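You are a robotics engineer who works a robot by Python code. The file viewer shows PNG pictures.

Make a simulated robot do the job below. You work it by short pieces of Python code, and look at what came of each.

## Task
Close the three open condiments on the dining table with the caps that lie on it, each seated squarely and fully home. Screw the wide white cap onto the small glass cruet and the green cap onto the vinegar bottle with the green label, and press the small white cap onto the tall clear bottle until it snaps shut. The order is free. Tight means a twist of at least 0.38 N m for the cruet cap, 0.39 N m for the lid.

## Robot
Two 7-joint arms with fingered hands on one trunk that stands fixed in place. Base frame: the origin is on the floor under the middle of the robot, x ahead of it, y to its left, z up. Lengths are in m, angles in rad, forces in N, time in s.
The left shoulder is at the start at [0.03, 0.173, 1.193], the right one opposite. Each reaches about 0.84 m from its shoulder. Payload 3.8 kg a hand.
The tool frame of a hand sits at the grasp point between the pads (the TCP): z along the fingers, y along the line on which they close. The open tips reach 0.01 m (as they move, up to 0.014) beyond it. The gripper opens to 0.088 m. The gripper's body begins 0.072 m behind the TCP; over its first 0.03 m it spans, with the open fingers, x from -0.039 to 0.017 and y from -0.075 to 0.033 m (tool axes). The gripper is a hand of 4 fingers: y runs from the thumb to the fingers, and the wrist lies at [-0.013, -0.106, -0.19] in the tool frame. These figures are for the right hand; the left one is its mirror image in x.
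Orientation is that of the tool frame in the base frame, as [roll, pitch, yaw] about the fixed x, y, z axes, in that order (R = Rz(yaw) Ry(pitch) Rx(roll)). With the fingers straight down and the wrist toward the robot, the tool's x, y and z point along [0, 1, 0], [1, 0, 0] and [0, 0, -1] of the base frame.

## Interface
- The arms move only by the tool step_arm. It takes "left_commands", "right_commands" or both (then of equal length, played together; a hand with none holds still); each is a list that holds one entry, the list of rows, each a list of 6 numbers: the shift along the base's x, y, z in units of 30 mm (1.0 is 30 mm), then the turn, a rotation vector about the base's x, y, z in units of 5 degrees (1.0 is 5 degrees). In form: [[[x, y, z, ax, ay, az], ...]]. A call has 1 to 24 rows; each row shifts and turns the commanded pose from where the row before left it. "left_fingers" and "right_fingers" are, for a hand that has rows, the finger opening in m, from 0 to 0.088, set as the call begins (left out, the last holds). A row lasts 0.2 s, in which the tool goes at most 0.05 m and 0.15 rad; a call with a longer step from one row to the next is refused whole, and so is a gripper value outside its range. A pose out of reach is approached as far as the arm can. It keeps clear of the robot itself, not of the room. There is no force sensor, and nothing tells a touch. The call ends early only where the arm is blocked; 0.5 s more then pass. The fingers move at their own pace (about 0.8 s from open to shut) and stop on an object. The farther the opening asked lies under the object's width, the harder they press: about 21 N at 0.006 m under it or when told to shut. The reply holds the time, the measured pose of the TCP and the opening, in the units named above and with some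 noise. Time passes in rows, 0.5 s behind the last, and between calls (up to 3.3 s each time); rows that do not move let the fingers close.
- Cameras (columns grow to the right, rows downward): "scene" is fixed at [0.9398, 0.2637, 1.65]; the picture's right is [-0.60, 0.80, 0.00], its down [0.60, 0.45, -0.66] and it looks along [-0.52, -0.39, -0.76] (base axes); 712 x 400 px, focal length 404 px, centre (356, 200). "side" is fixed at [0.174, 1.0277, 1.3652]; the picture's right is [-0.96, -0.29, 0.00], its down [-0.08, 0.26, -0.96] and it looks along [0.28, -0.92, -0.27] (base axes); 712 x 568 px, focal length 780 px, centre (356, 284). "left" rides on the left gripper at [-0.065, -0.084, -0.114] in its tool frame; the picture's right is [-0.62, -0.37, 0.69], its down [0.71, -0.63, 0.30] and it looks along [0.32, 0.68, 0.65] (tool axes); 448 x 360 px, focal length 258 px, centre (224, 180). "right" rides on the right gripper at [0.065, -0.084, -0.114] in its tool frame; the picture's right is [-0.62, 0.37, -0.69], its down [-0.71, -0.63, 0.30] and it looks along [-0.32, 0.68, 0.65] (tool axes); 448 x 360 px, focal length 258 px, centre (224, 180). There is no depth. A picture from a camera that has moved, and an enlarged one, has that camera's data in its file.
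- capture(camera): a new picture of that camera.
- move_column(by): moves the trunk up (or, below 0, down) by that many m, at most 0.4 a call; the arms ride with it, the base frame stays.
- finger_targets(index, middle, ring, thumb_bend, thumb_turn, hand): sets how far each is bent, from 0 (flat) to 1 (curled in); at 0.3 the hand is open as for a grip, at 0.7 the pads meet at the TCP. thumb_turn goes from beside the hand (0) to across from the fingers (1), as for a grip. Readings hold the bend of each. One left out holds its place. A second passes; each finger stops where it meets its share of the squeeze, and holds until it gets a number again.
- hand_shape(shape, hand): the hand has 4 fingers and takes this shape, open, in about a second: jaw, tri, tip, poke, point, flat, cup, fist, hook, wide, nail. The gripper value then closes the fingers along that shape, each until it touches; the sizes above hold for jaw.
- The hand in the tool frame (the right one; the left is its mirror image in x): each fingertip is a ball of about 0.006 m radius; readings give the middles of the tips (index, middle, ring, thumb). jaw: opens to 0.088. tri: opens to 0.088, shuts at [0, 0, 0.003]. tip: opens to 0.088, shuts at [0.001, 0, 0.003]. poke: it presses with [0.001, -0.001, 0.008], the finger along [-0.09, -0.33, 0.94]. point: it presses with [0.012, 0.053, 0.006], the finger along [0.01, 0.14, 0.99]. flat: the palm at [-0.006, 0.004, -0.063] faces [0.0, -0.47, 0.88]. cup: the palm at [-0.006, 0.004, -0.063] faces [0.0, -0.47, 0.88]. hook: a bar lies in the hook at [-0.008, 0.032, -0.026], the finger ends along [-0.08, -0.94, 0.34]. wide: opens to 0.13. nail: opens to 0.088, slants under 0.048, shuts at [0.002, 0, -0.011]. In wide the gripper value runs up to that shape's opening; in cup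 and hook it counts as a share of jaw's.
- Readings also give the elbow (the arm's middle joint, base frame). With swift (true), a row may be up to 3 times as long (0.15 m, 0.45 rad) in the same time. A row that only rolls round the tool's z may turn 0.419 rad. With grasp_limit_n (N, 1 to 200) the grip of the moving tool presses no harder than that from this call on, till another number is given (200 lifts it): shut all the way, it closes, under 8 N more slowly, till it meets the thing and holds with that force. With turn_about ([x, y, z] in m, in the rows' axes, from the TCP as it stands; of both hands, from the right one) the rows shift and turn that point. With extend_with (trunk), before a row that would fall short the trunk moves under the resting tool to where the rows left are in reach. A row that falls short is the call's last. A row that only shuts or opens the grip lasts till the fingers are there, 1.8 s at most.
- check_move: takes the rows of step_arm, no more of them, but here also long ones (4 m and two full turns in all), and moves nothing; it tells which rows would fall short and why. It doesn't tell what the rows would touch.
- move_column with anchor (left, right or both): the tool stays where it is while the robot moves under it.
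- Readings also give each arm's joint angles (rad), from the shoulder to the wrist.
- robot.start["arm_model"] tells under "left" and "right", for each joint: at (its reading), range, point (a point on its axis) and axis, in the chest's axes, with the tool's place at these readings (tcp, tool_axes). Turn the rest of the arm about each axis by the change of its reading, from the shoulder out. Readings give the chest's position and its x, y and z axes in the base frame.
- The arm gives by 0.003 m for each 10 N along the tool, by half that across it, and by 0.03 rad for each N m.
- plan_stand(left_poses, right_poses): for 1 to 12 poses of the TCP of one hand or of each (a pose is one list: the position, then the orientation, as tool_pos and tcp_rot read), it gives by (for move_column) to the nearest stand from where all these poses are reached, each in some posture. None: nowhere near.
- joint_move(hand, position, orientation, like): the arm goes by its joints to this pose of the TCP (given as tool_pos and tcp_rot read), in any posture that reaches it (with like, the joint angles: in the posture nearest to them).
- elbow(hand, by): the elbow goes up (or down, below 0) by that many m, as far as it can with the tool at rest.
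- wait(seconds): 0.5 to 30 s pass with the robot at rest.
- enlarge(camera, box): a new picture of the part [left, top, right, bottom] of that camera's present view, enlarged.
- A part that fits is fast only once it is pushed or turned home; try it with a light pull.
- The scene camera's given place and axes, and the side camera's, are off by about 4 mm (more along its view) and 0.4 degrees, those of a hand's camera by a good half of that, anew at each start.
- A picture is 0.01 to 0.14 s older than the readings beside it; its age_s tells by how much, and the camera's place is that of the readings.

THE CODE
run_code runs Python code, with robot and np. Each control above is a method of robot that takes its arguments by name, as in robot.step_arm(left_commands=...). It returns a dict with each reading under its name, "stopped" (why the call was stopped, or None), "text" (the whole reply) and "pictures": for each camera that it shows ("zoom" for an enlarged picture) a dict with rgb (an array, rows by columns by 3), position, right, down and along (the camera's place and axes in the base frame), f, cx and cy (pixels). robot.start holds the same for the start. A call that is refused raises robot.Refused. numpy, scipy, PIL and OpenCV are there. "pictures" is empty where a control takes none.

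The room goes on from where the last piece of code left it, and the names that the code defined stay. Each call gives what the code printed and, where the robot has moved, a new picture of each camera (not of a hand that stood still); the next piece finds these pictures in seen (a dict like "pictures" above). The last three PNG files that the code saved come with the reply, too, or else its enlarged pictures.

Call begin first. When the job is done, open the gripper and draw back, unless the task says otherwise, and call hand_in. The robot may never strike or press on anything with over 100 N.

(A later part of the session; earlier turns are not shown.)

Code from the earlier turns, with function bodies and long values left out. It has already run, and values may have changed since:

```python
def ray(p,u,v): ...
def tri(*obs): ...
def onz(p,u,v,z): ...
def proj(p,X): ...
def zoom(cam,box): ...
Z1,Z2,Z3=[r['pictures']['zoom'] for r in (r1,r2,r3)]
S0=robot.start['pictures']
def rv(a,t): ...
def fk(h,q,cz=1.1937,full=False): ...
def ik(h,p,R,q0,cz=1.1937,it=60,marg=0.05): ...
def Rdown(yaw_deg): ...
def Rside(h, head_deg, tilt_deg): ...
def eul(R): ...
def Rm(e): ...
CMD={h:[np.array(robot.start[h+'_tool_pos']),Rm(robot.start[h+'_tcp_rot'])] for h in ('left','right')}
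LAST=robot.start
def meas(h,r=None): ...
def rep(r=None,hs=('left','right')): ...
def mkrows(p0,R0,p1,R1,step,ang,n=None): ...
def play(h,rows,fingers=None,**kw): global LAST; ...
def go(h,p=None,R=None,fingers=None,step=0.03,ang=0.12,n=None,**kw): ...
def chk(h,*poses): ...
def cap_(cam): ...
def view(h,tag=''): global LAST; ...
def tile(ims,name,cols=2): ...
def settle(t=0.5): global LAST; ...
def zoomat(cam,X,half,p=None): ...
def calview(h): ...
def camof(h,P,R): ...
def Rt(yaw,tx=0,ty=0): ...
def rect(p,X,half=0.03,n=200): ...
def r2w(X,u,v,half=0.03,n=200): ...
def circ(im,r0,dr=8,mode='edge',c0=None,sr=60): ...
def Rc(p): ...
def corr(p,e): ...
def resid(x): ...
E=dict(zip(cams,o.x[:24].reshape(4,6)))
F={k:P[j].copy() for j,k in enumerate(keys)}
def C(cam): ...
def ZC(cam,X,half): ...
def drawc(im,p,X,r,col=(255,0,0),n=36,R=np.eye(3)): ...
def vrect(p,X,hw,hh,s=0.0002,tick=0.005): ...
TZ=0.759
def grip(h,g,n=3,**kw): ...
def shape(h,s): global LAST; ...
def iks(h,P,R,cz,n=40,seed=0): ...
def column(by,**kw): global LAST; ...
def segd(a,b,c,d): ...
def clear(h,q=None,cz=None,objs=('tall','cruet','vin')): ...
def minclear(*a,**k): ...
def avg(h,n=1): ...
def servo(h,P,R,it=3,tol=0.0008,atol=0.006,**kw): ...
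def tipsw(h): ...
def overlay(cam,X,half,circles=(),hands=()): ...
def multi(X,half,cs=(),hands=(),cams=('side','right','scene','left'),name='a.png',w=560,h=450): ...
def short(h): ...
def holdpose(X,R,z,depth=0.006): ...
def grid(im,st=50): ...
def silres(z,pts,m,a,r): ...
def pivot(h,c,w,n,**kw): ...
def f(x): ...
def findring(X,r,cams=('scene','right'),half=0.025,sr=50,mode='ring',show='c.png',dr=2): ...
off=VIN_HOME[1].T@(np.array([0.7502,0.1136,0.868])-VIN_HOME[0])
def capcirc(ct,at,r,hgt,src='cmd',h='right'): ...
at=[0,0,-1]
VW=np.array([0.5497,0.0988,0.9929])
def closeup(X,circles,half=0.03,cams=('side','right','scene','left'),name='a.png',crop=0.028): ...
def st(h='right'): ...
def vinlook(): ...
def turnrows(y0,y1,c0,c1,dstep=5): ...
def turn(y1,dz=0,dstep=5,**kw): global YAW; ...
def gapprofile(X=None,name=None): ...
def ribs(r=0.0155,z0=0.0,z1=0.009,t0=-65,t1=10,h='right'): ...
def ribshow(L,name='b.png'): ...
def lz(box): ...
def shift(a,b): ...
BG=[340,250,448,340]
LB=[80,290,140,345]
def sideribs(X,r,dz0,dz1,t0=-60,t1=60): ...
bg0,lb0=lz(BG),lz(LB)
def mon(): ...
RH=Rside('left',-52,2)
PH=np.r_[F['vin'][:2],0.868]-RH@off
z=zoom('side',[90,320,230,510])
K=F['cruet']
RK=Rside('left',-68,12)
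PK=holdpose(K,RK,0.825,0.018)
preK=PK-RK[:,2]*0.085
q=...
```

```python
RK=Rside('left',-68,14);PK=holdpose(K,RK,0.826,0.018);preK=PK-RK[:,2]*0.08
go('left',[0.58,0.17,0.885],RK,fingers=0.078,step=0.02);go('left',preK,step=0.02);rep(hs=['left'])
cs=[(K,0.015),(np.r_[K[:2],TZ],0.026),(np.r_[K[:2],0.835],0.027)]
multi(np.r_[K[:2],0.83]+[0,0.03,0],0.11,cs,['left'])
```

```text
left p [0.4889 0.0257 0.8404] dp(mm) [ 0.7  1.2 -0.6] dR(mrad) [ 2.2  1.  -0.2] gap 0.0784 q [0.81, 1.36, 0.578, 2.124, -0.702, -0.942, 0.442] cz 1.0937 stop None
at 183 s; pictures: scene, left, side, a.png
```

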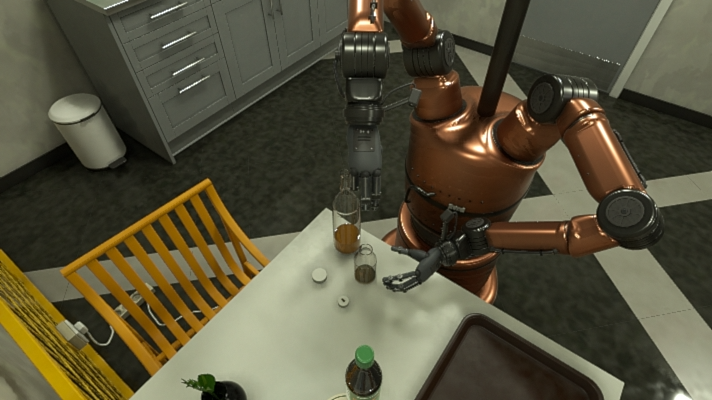

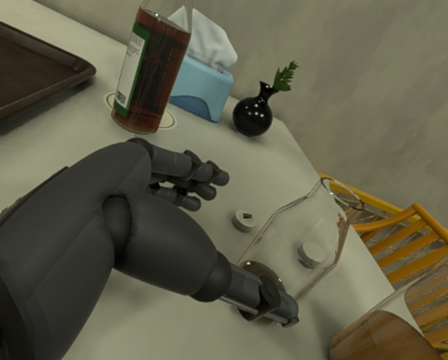

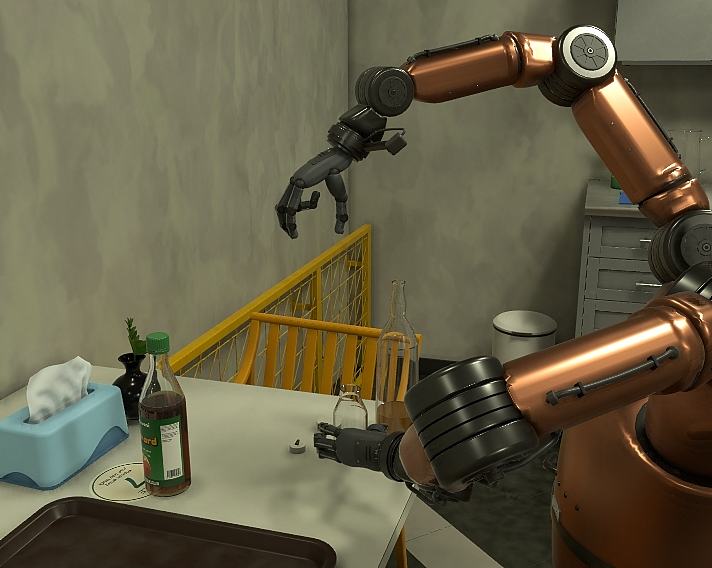

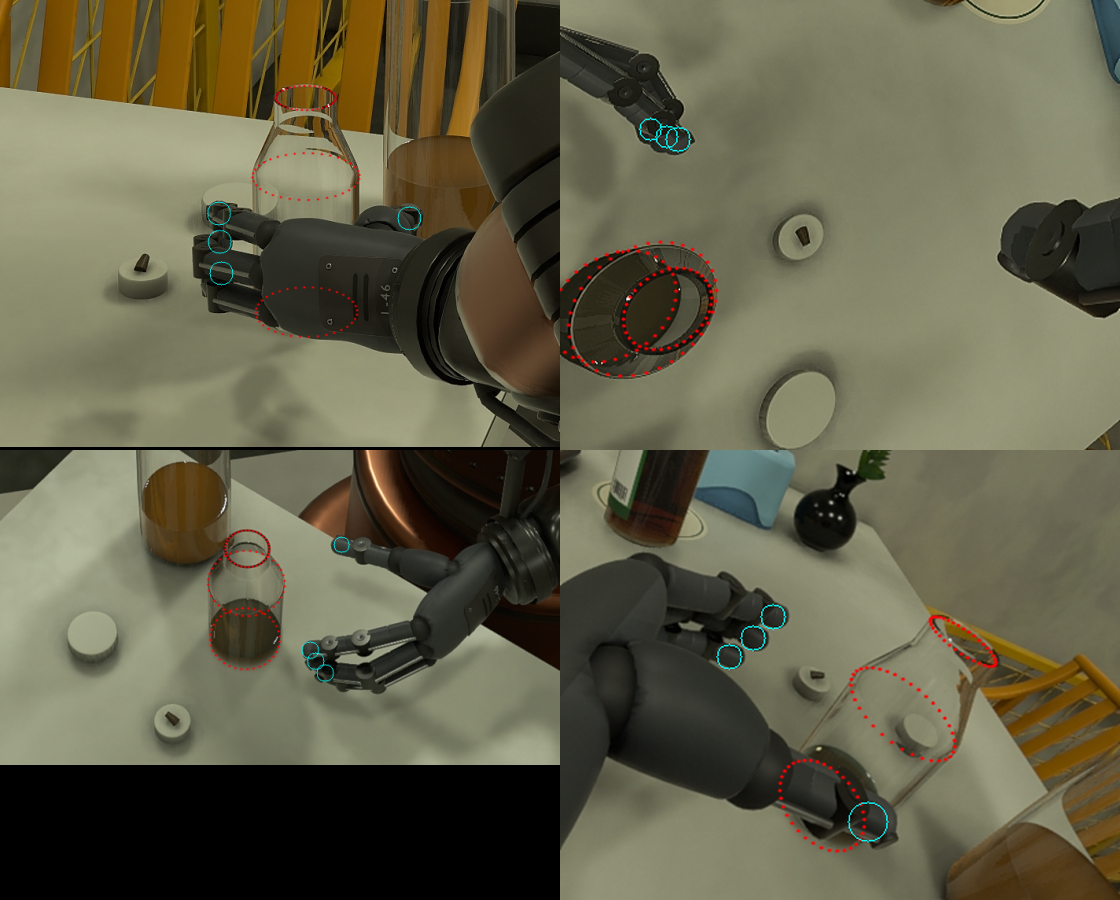

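```python
RK=Rside('left',-68,8);PK=holdpose(K,RK,0.826,0.0)
go('left',PK-RK[:,2]*0.04,RK,step=0.012);go('left',PK,step=0.008);rep(hs=['left'])
grip('left',0.062);grip('left',0.0,n=6);rep(hs=['left'])
multi(np.r_[K[:2],0.83],0.09,cs,['left'])
```

```text
left p [ 0.5117 -0.0307  0.8264] dp(mm) [1.  0.6 0.4] dR(mrad) [ 5.4  0.5 -3.3] gap 0.0784 q [0.717, 1.548, 0.616, 1.95, -0.754, -0.963, 0.476] cz 1.0937 stop None
left gap 0.0618 bend [0.42, 0.42, 0.41, 0.42, 0.99] tips [[-0.0055, 0.0366, 0.0029], [0.0087, 0.0363, 0.0026], [0.0239, 0.038, 0.0006], [0.0003, -0.0376, 0.0028]]
left gap 0.0422 bend [0.49, 0.49, 0.5, 0.55, 1.0] tips [[-0.0049, 0.0298, 0.0029], [0.0098, 0.0294, 0.0031], [0.0231, 0.0294, 0.0008], [-0.001, -0.0298, 0.0018]]
left p [ 0.5127 -0.0299  0.8251] dp(mm) [ 2.   1.4 -0.9] dR(mrad) [ 6.  -1.1 -3.4] gap 0.0422 q [0.717, 1.55, 0.614, 1.946, -0.756, -0.963, 0.476] cz 1.0937 stop None
at 189 s; pictures: scene, left, side, a.png
```

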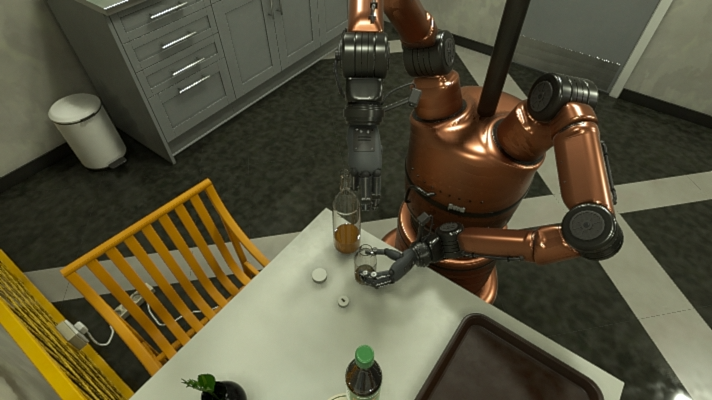

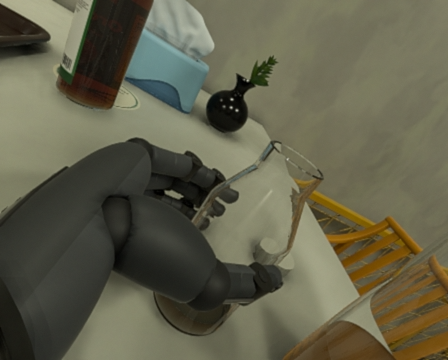

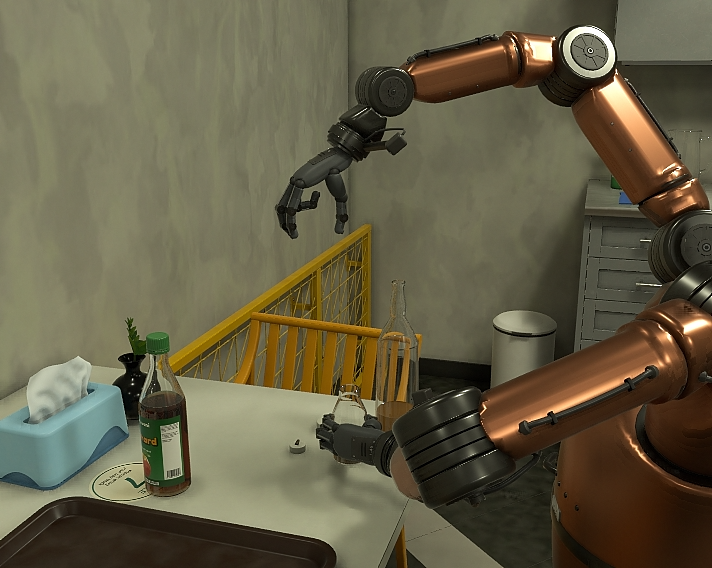

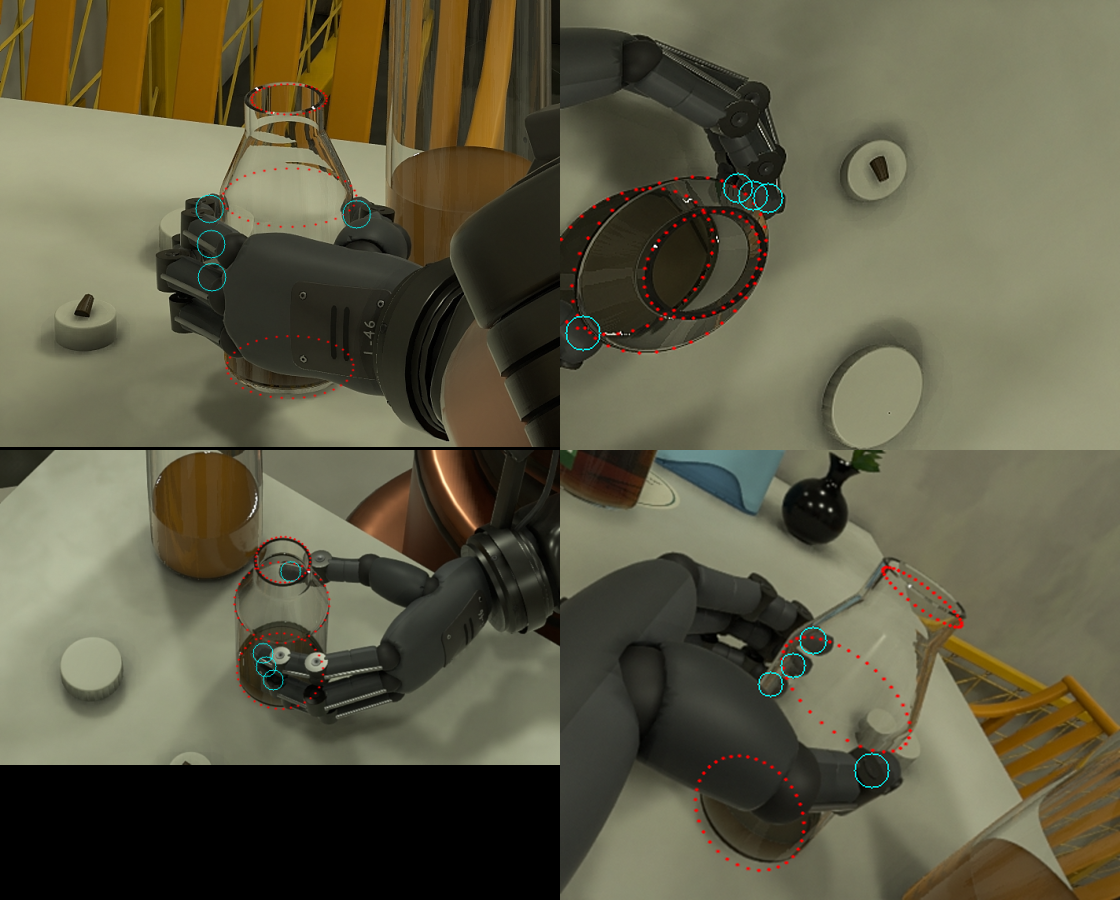

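```python
CR_HOME=(CMD['left'][0].copy(),CMD['left'][1].copy())
b0=cap_('left')['rgb']
go('left',CMD['left'][0]+[0,0,0.010],step=0.003);settle(0.6);rep(hs=['left'])
b1=cap_('left')['rgb'];tile([b0,b1,(np.abs(b0.astype(int)-b1)*2).clip(0,255).astype(np.uint8)],'a.png',3)
K1=findring(K+[0,0,0.01],0.0146,('scene','right','side'),sr=20)
```

```text
left p [ 0.5123 -0.0297  0.8348] dp(mm) [ 1.6  1.6 -1.2] dR(mrad) [ 5.4  0.5 -3.3] gap 0.0422 q [0.716, 1.527, 0.627, 1.97, -0.731, -0.963, 0.468] cz 1.0937 stop None
scene [ 0.5126 -0.0302  0.8877] 29.9
right [ 0.511  -0.0313  0.8877] 29.6
side [ 0.5112 -0.0283  0.8877] 29.6
tri (array([ 0.5117, -0.0311,  0.8863]), [0.0003, 0.0005, 0.0004])
at 191 s; pictures: scene, left, side, a.png, c.png
```

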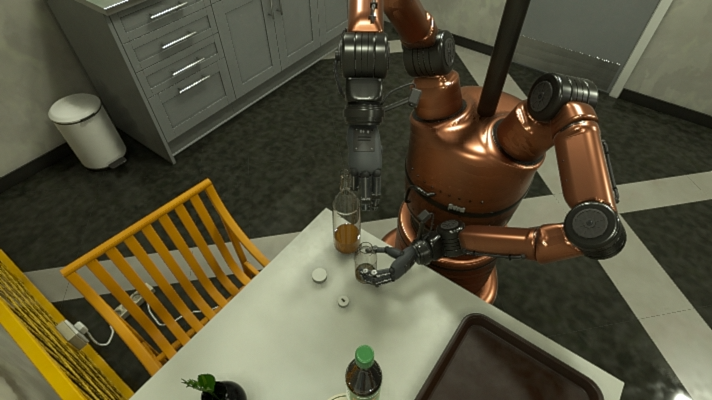

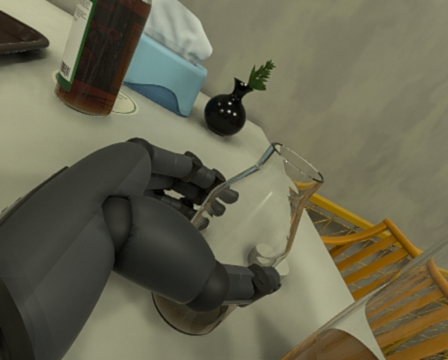

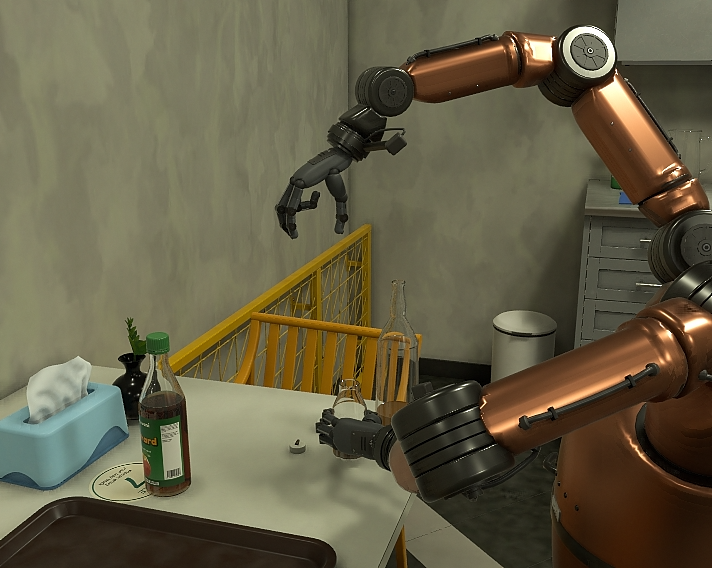

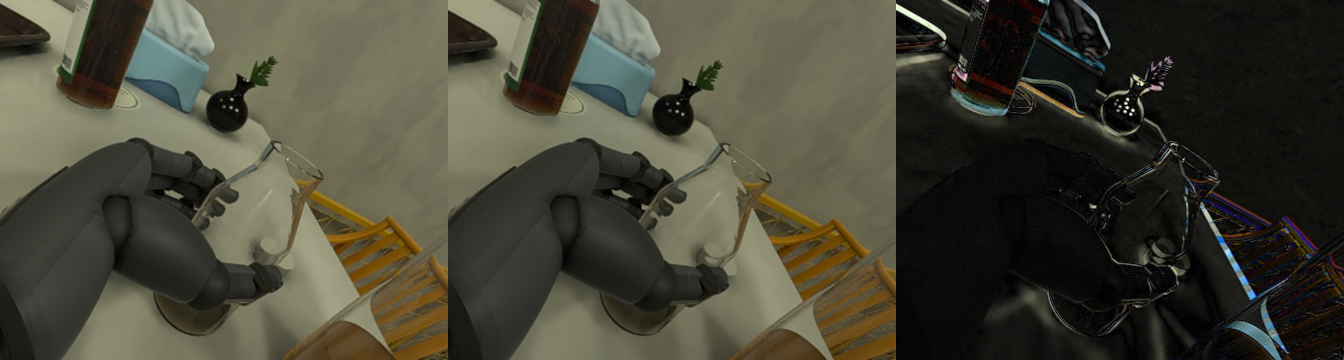

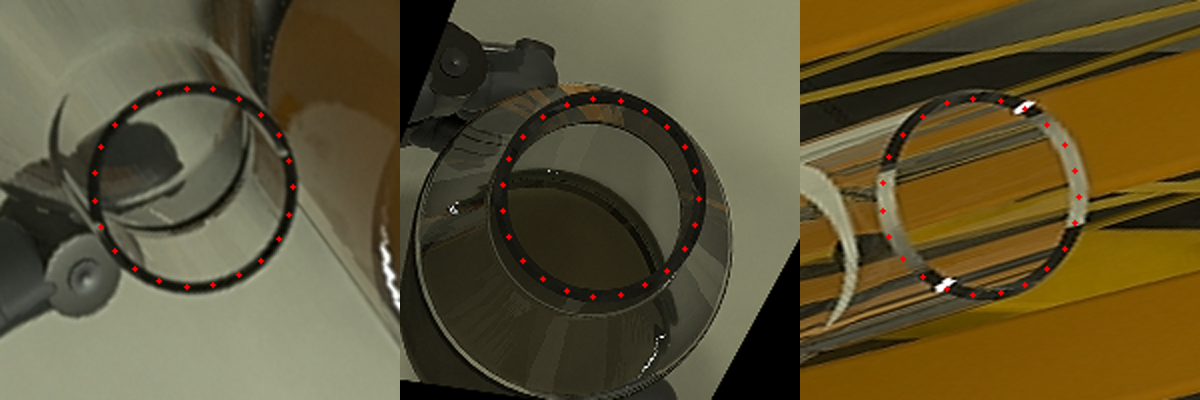

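```python
PW=np.array([0.535,0.10,0.826])
go('left',PW+[0,0,0.012],step=0.012);go('left',PW+[0,0,0.000],step=0.003);rep(hs=['left'])
KW=findring(np.array([0.536,0.10,K[2]]),0.0146,('scene','right','side'),sr=24)
Wc=F['wide'];Rw=Rdown(95)
chk('right',([0.60,-0.14,1.12],Rw),([Wc[0],Wc[1],0.9],Rw),([Wc[0],Wc[1],0.77],Rw))
q=LAST['right_joint angles']
for P in ([0.60,-0.14,1.12],[0.60,-0.14,1.0],[0.59,-0.13,0.9],[Wc[0],Wc[1],0.82],[Wc[0],Wc[1],0.77]):
    q,e=ik('right',np.array(P),Rw,q,LAST['chest position'][2]);print(round(e,4),q.round(2),fk('right',q,LAST['chest position'][2],True)[2][3],minclear('right',q,objs=('tall',)))
```

```text
left p [0.5352 0.1006 0.826 ] dp(mm) [ 0.2  0.6 -0. ] dR(mrad) [ 6.  -1.1 -3.4] gap 0.0424 q [0.963, 1.389, 0.62, 1.871, -1.101, -0.738, 0.834] cz 1.0937 stop None
scene [0.5347 0.0999 0.8777] 30.0
right [0.5345 0.0991 0.8777] 30.2
side [0.5357 0.099  0.8777] 29.8
tri (array([0.5349, 0.0995, 0.8779]), [0.0003, 0.0006, 0.0005])
right hand would fall short: row 1 (row 1: the arm is stretched; short by 0.01 m and 0.07 rad; another posture of the arm reaches the last pose; with extend_with the robot looks for a place from which the rows are in reach)
right fingertips at the last pose, as now bent (base frame): [[0.57, -0.087, 0.768], [0.585, -0.086, 0.768], [0.602, -0.124, 0.818], [0.584, -0.154, 0.769]]
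0.0112 [ 0.12  1.07  0.8   0.38 -0.39  1.78 -1.43] [ 0.3257 -0.2302  1.215 ] [(('tall', 'fore'), np.float64(0.182)), (('tall', 'wrist'), np.float64(0.192)), (('tall', 'cam'), np.float64(0.206))]
0.0 [ 0.31  1.12  0.79  0.75 -0.4   1.46 -1.49] [ 0.324  -0.2789  1.1821] [(('tall', 'cam'), np.float64(0.124)), (('tall', 'wrist'), np.float64(0.125)), (('tall', 'fore'), np.float64(0.146))]
0.0 [ 0.41  1.2   0.76  0.94 -0.43  1.23 -1.53] [ 0.3246 -0.2993  1.1464] [(('tall', 'cam'), np.float64(0.08)), (('tall', 'wrist'), np.float64(0.089)), (('tall', 'fore'), np.float64(0.099))]
0.0 [ 0.44  1.32  0.72  0.99 -0.47  1.09 -1.57] [ 0.3283 -0.3008  1.1067] [(('tall', 'cam'), np.float64(0.046)), (('tall', 'wrist'), np.float64(0.061)), (('tall', 'fore'), np.float64(0.068))]
0.0001 [ 0.44  1.43  0.7   0.9  -0.49  1.07 -1.63] [ 0.3318 -0.2911  1.0726] [(('tall', 'cam'), np.float64(0.045)), (('tall', 'fore'), np.float64(0.058)), (('tall', 'wrist'), np.float64(0.061))]
at 195 s; pictures: scene, left, side, c.png
```

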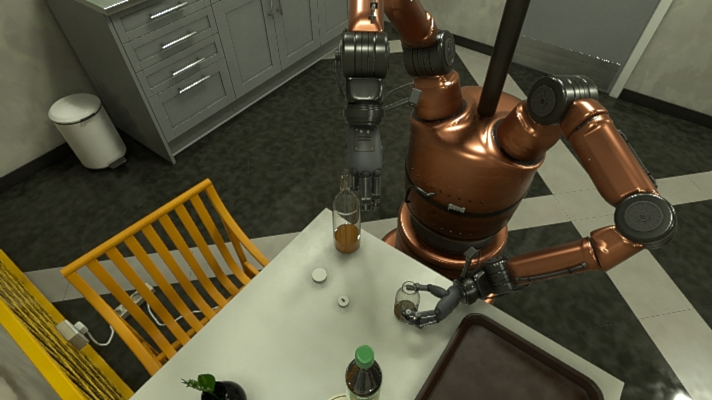

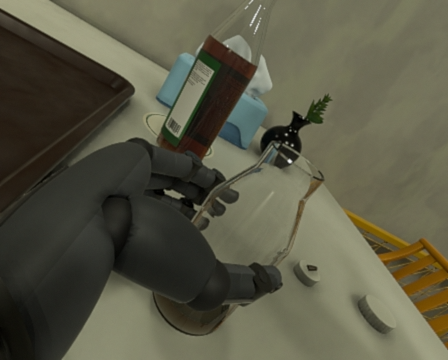

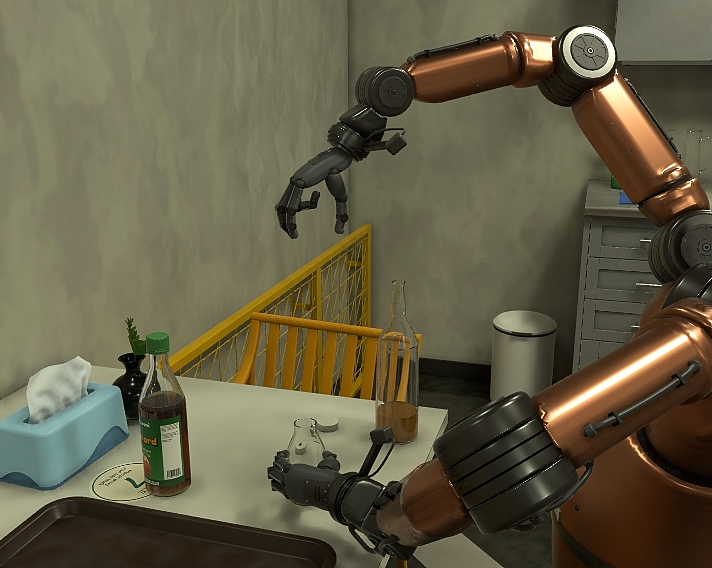

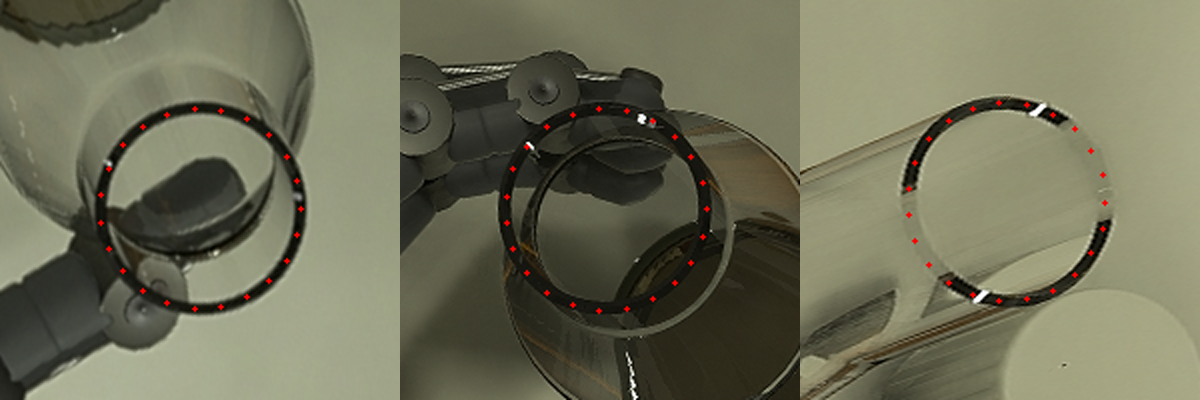

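```python
Rw=Rdown(92)
chk('right',([0.57,-0.12,1.09],Rdown(75)),([0.59,-0.13,1.0],Rw),([Wc[0],Wc[1],0.9],Rw),([Wc[0],Wc[1],0.77],Rw))
go('right',[0.57,-0.12,1.09],Rdown(75));go('right',[0.59,-0.13,1.0],Rw,step=0.02);print(minclear('right',objs=('tall',)))
go('right',[0.585,-0.125,0.90],step=0.02);print(minclear('right',objs=('tall',)),LAST['right_elbow']);rep(hs=['right'])
```

```text
every row is in reach
right fingertips at the last pose, as now bent (base frame): [[0.572, -0.087, 0.768], [0.587, -0.086, 0.768], [0.602, -0.125, 0.818], [0.582, -0.154, 0.769]]
[(('tall', 'cam'), np.float64(0.11)), (('tall', 'wrist'), np.float64(0.114)), (('tall', 'fore'), np.float64(0.154))]
[(('tall', 'cam'), np.float64(0.067)), (('tall', 'wrist'), np.float64(0.082)), (('tall', 'fore'), np.float64(0.097))] [0.3219, -0.3037, 1.1623]
right p [ 0.5861 -0.1228  0.9015] dp(mm) [1.1 2.2 1.5] dR(mrad) [ 3.6 -0.9 -0.3] gap 0.0536 q [0.401, 1.145, 0.695, 1.035, -0.36, 1.138, -1.496] cz 1.0918 stop None
at 200 s; pictures: scene, right, side
```

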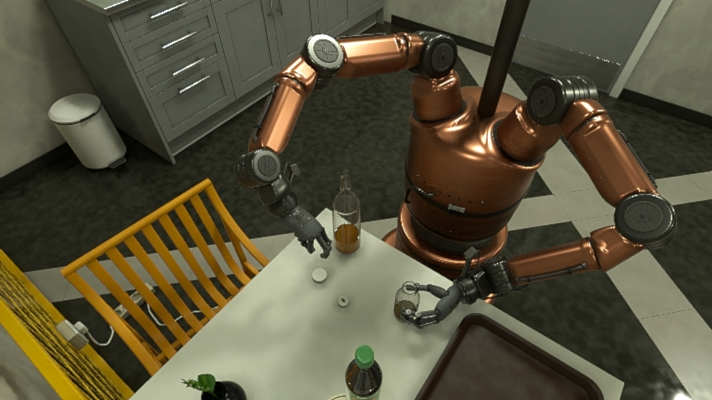

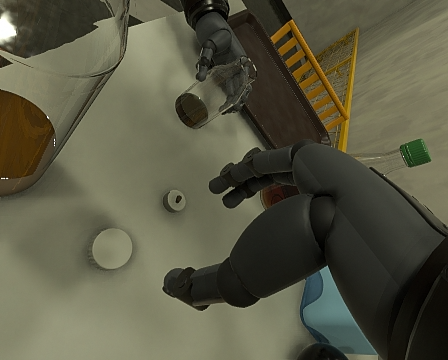

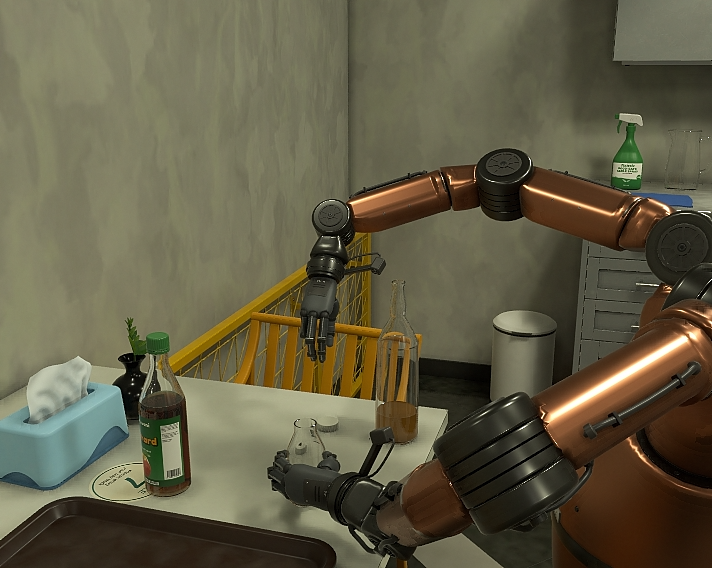

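```python
go('right',[Wc[0]-0.0005,Wc[1]-0.001,0.80],step=0.015);st();print(minclear('right',objs=('tall',)))
go('right',[Wc[0]-0.0005,Wc[1]-0.001,0.7715],step=0.006,fingers=0.05);st()
cs=[(Wc,0.018),(np.r_[Wc[:2],TZ],0.0183)]
multi(Wc,0.04,cs,['right'])
```

```text
cmd [ 579.4 -121.5  800. ] d [ 0.4 -1.  -0.4] dR [ 4. -1. -0.] gap 0.0536 tipz [0.0025, 0.0033, -0.046, 0.0014]
[(('tall', 'cam'), np.float64(0.041)), (('tall', 'wrist'), np.float64(0.059)), (('tall', 'fore'), np.float64(0.067))]
cmd [ 579.4 -121.5  771.5] d [ 1.3 -0.1  0.4] dR [ 4. -1. -0.] gap 0.049 tipz [0.0028, 0.0025, -0.0469, 0.0018]
at 203 s; pictures: scene, right, side, a.png
```

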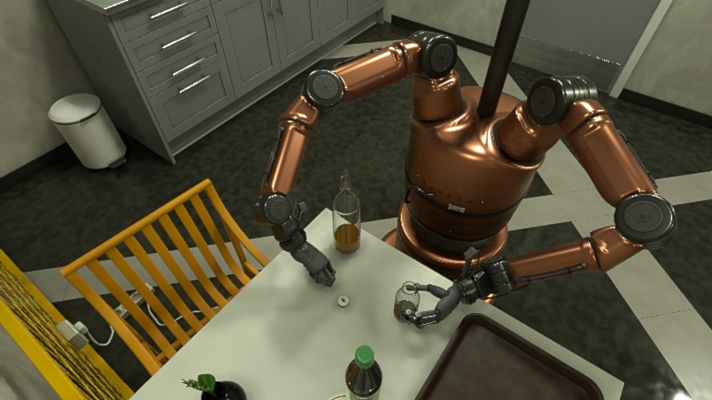

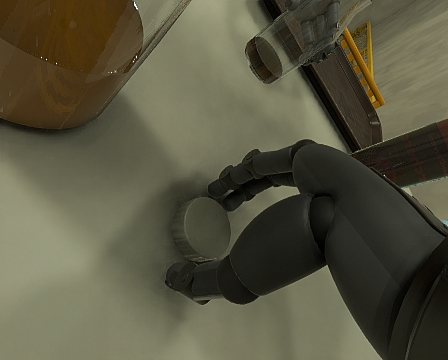

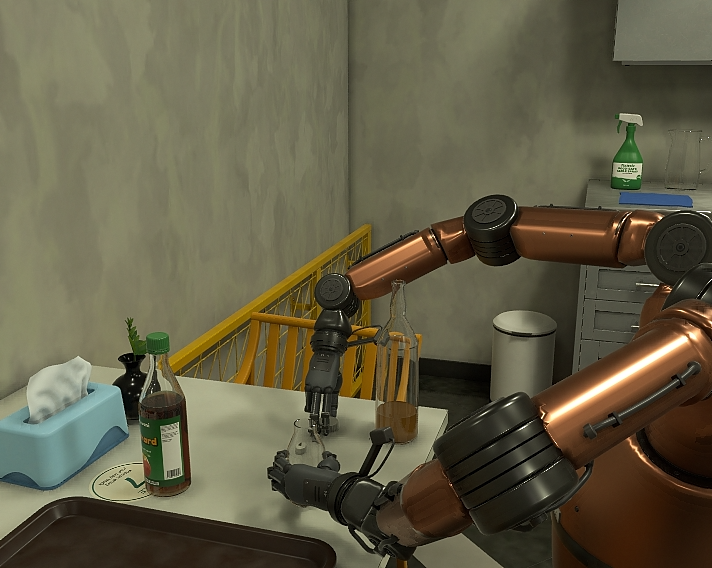

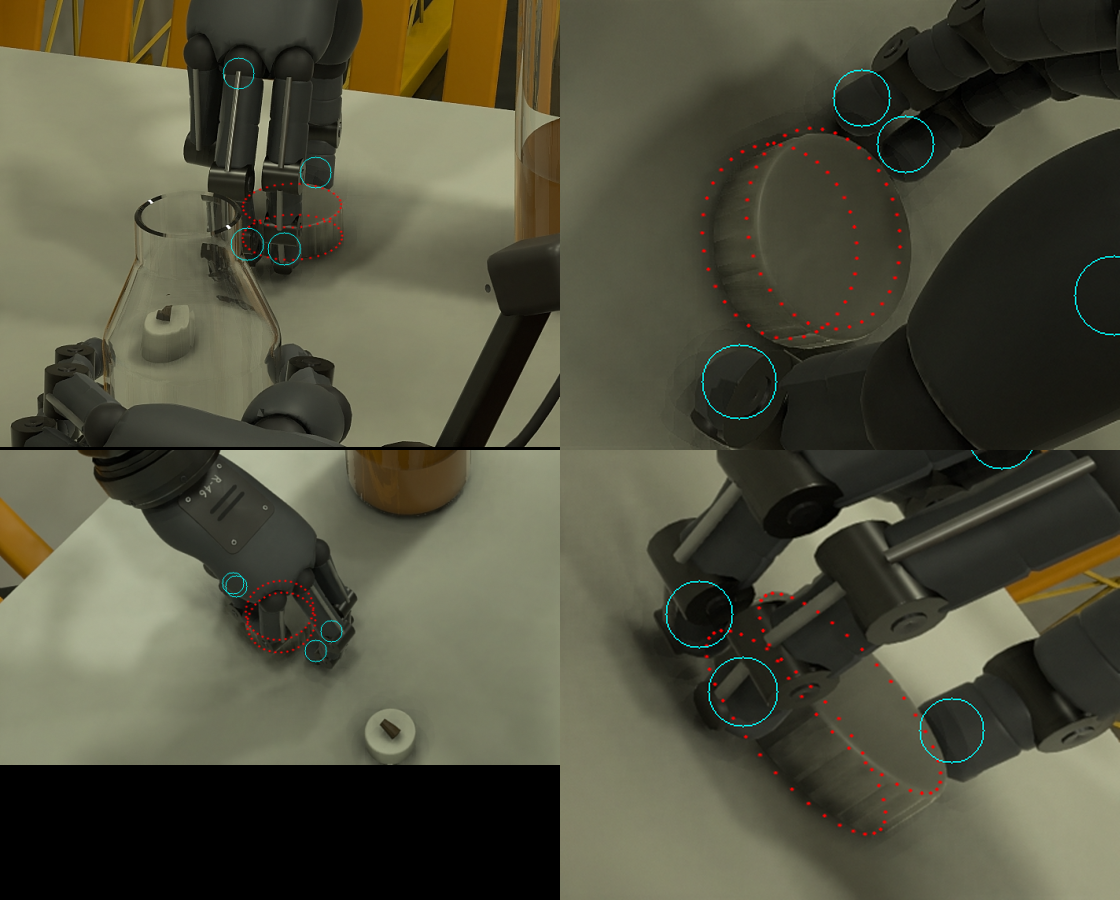

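```python
go('right',CMD['right'][0]+[0,0,-0.0006],n=1)
grip('right',0.0,n=4,grasp_limit_n=12);st()
go('right',CMD['right'][0]+[0,0,0.03],step=0.006);st()
ct=np.array([0,-0.0003,-0.0005])
closeup(meas('right')[0],capcirc(ct,at,0.0183,0.0125,'m'),crop=0.032)
```

```text
right gap 0.031 bend [0.57, 0.58, 0.99, 0.55, 1.0] tips [[0.0063, 0.0201, 0.0026], [-0.0077, 0.0201, 0.0033], [-0.0217, -0.0057, -0.0506], [0.0001, -0.0226, 0.0027]]
cmd [ 579.4 -121.5  770.9] d [ 1.3 -0.1  1.2] dR [ 4. -1. -0.] gap 0.031 tipz [0.0026, 0.0033, -0.0506, 0.0027]
cmd [ 579.4 -121.5  800.9] d [ 1.3 -0.8  2.4] dR [ 4. -1. -0.] gap 0.0289 tipz [0.0029, 0.0033, -0.0549, 0.0029]
at 206 s; pictures: scene, right, side, a.png
```

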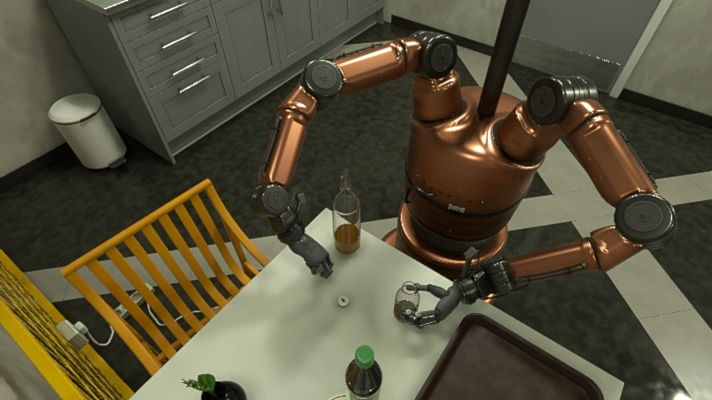

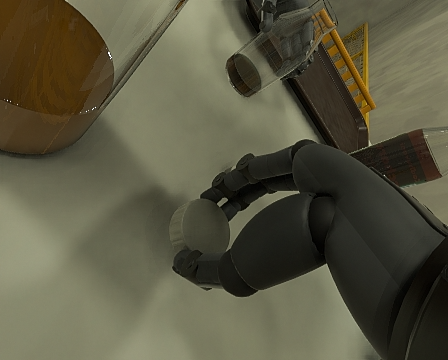

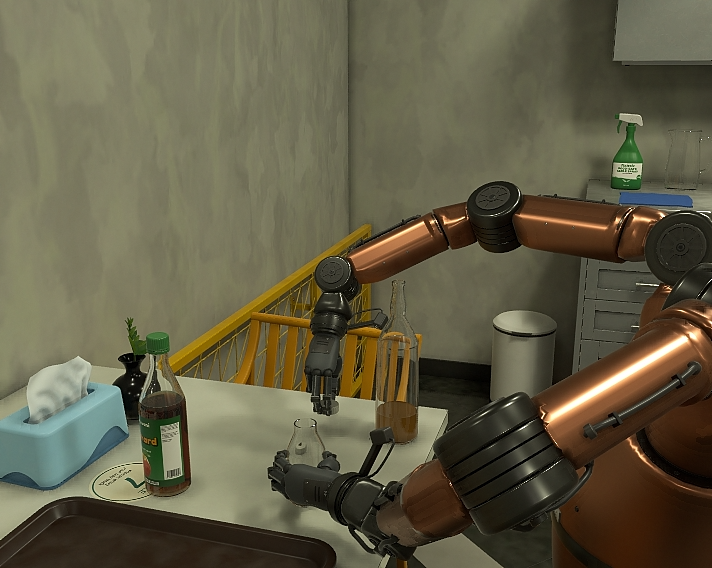

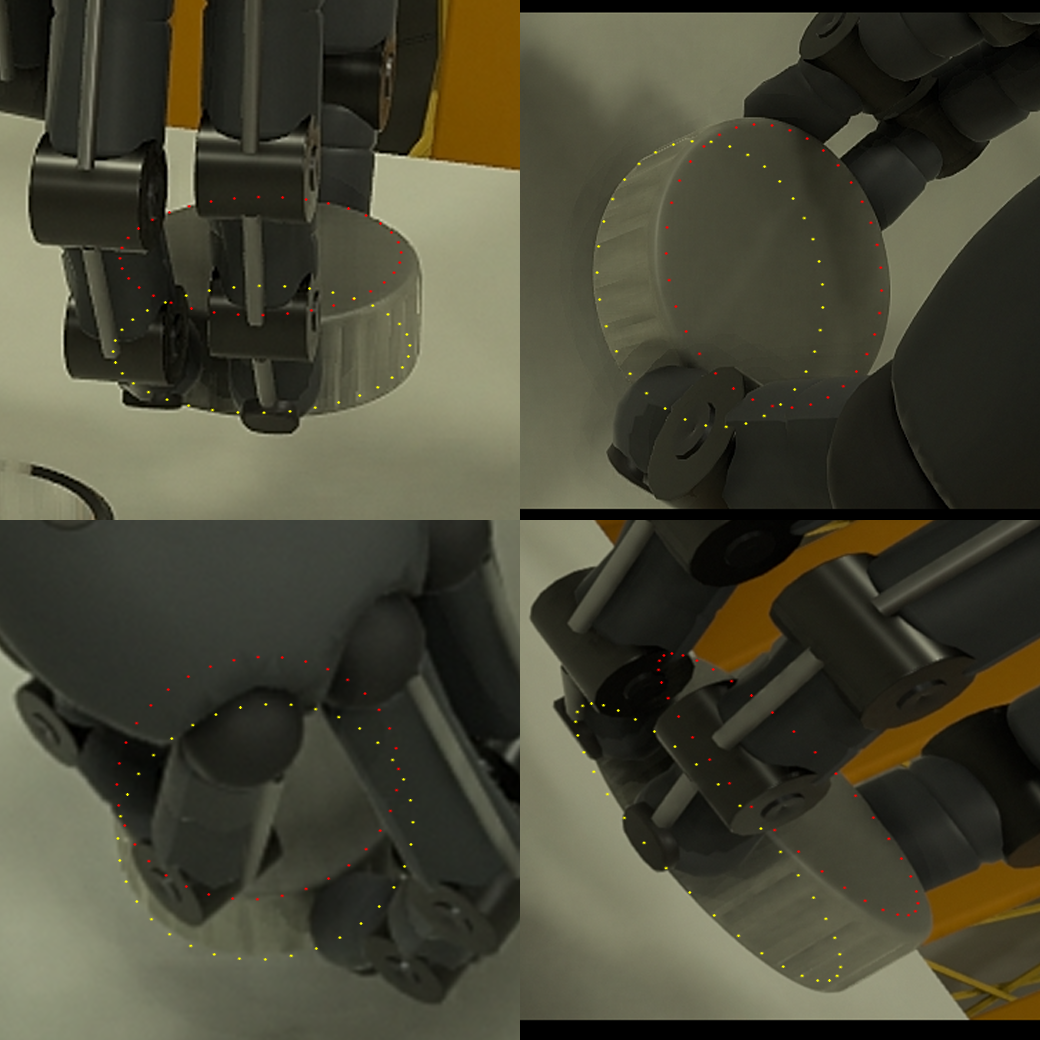

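```python
go('right',[0.59,-0.125,1.0],step=0.025);go('right',[0.55,0.09,1.0],Rdown(50),step=0.025);print(minclear('right',objs=('tall',)))
q=LAST['right_joint angles']
for y in (50,70,85,50,0,-45):
    q,e=ik('right',np.r_[KW[:2],0.878],Rdown(y),q,LAST['chest position'][2]);print(y,round(e,4),minclear('right',q,objs=('tall',)))
YAW=50
go('right',[KW[0],KW[1],0.905],step=0.015);settle();st();print(minclear('right',objs=('tall',)))
ct=np.array([0.0007,-0.001,-0.0002])
closeup(KW+[0,0,0.012],capcirc(ct,at,0.0183,0.0125,'m')+[(KW,0.016,(0,255,255))],half=0.035,crop=0.035)
```

```text
[(('tall', 'fore'), np.float64(0.143)), (('tall', 'wrist'), np.float64(0.145)), (('tall', 'cam'), np.float64(0.175))]
50 0.0 [(('tall', 'fore'), np.float64(0.067)), (('tall', 'wrist'), np.float64(0.086)), (('tall', 'cam'), np.float64(0.151))]
70 0.0001 [(('tall', 'fore'), np.float64(0.039)), (('tall', 'wrist'), np.float64(0.08)), (('tall', 'cam'), np.float64(0.113))]
85 0.0 [(('tall', 'fore'), np.float64(0.025)), (('tall', 'wrist'), np.float64(0.091)), (('tall', 'cam'), np.float64(0.091))]
50 0.0 [(('tall', 'fore'), np.float64(0.066)), (('tall', 'wrist'), np.float64(0.086)), (('tall', 'cam'), np.float64(0.151))]
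0 0.0 [(('tall', 'wrist'), np.float64(0.141)), (('tall', 'fore'), np.float64(0.151)), (('tall', 'cam'), np.float64(0.237))]
-45 0.0 [(('tall', 'wrist'), np.float64(0.172)), (('tall', 'fore'), np.float64(0.223)), (('tall', 'cam'), np.float64(0.282))]
cmd [534.9  99.5 905. ] d [ 1.2  2.5 -0.9] dR [-3.  1.  2.] gap 0.0293 tipz [0.0044, 0.0033, -0.0565, 0.0017]
[(('tall', 'fore'), np.float64(0.083)), (('tall', 'wrist'), np.float64(0.098)), (('tall', 'cam'), np.float64(0.157))]
at 213 s; pictures: scene, right, side, a.png
```

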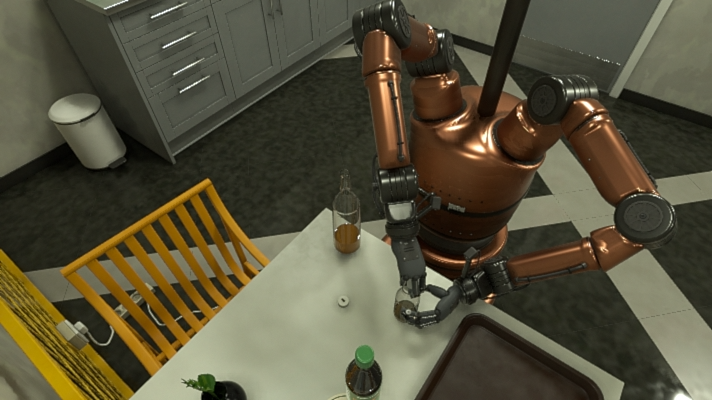

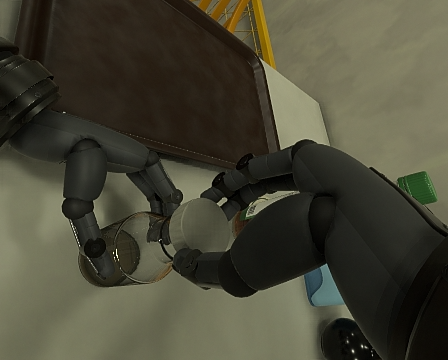

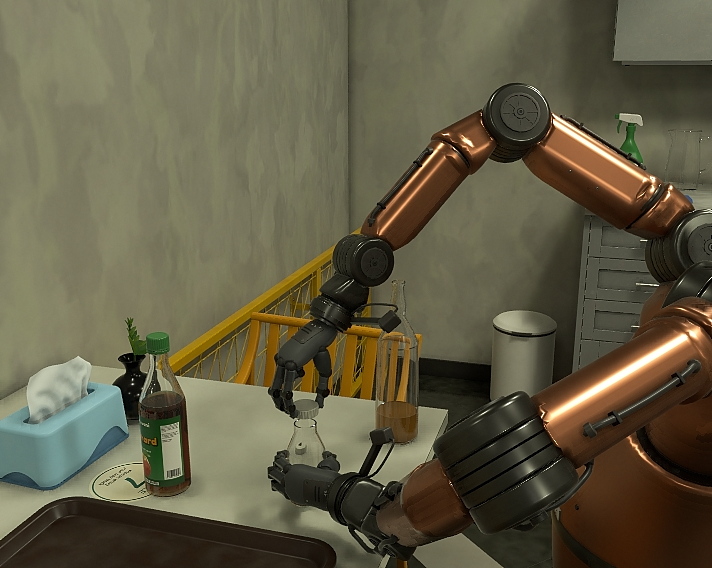

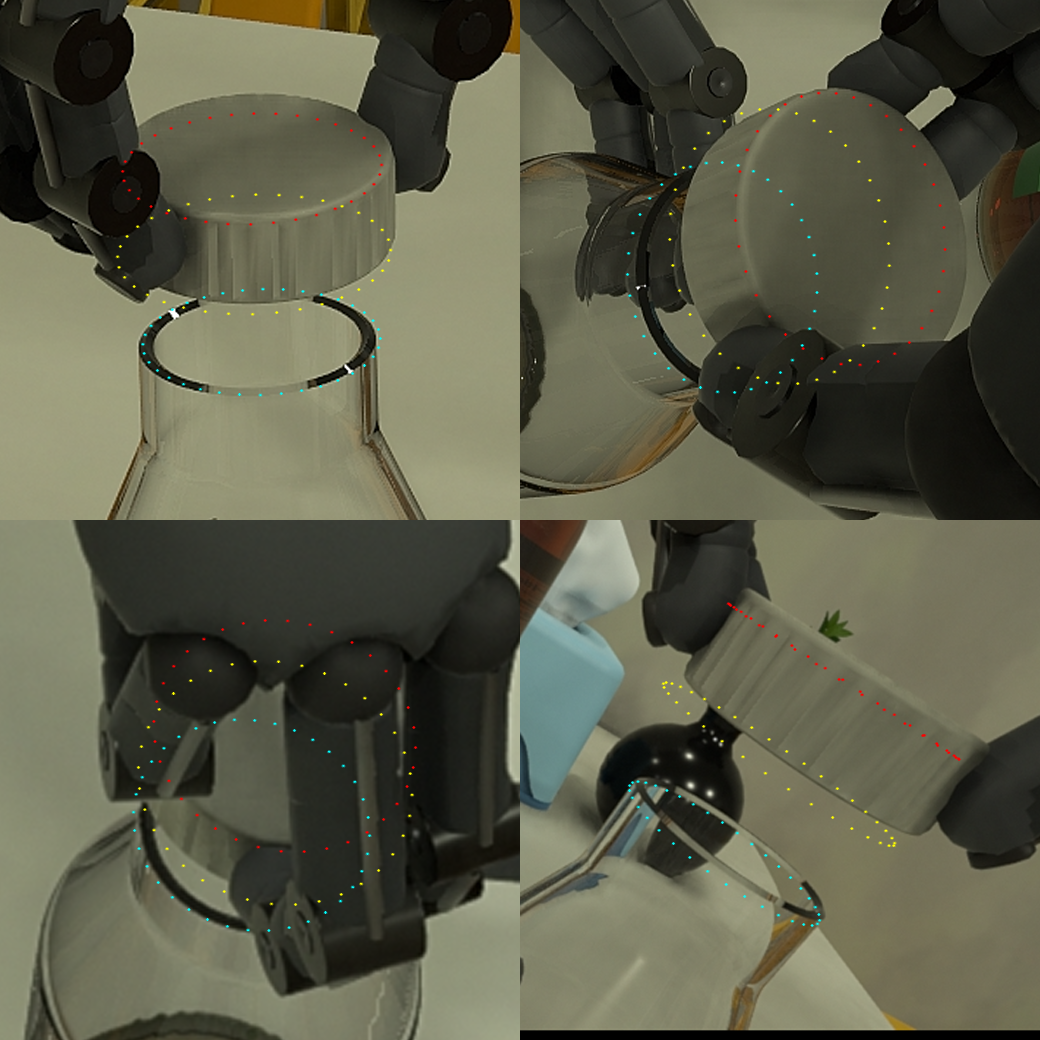

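```python
cx,cy=KW[0]+0.0005,KW[1]-0.0005
for z in (0.895,0.890,0.887,0.884,0.882):
    go('right',[cx,cy,z],n=2);st()
def crlook(): closeup(KW+[0,0,-0.002],[(KW,0.016,(0,255,255))],half=0.035,crop=0.032)
crlook()
```

```text
cmd [535.4  99.  895. ] d [ 0.5  1.9 -0.6] dR [-4.  2.  2.] gap 0.0293 tipz [0.0044, 0.0033, -0.0565, 0.0017]
cmd [535.4  99.  890. ] d [1.3 1.3 1. ] dR [-3.  1.  2.] gap 0.03 tipz [0.002, 0.0033, -0.0565, 0.0021]
cmd [535.4  99.  887. ] d [0.5 1.  1.8] dR [-3.  1.  2.] gap 0.0306 tipz [0.002, 0.0033, -0.0565, 0.0021]
cmd [535.4  99.  884. ] d [ 1.3 -0.2  1.3] dR [-4.  2.  2.] gap 0.0299 tipz [0.002, 0.0033, -0.0565, 0.0021]
cmd [535.4  99.  882. ] d [2.2 2.5 0.4] dR [-4.  2.  2.] gap 0.0299 tipz [0.002, 0.0033, -0.0565, 0.0013]
at 217 s; pictures: scene, right, side, a.png
```

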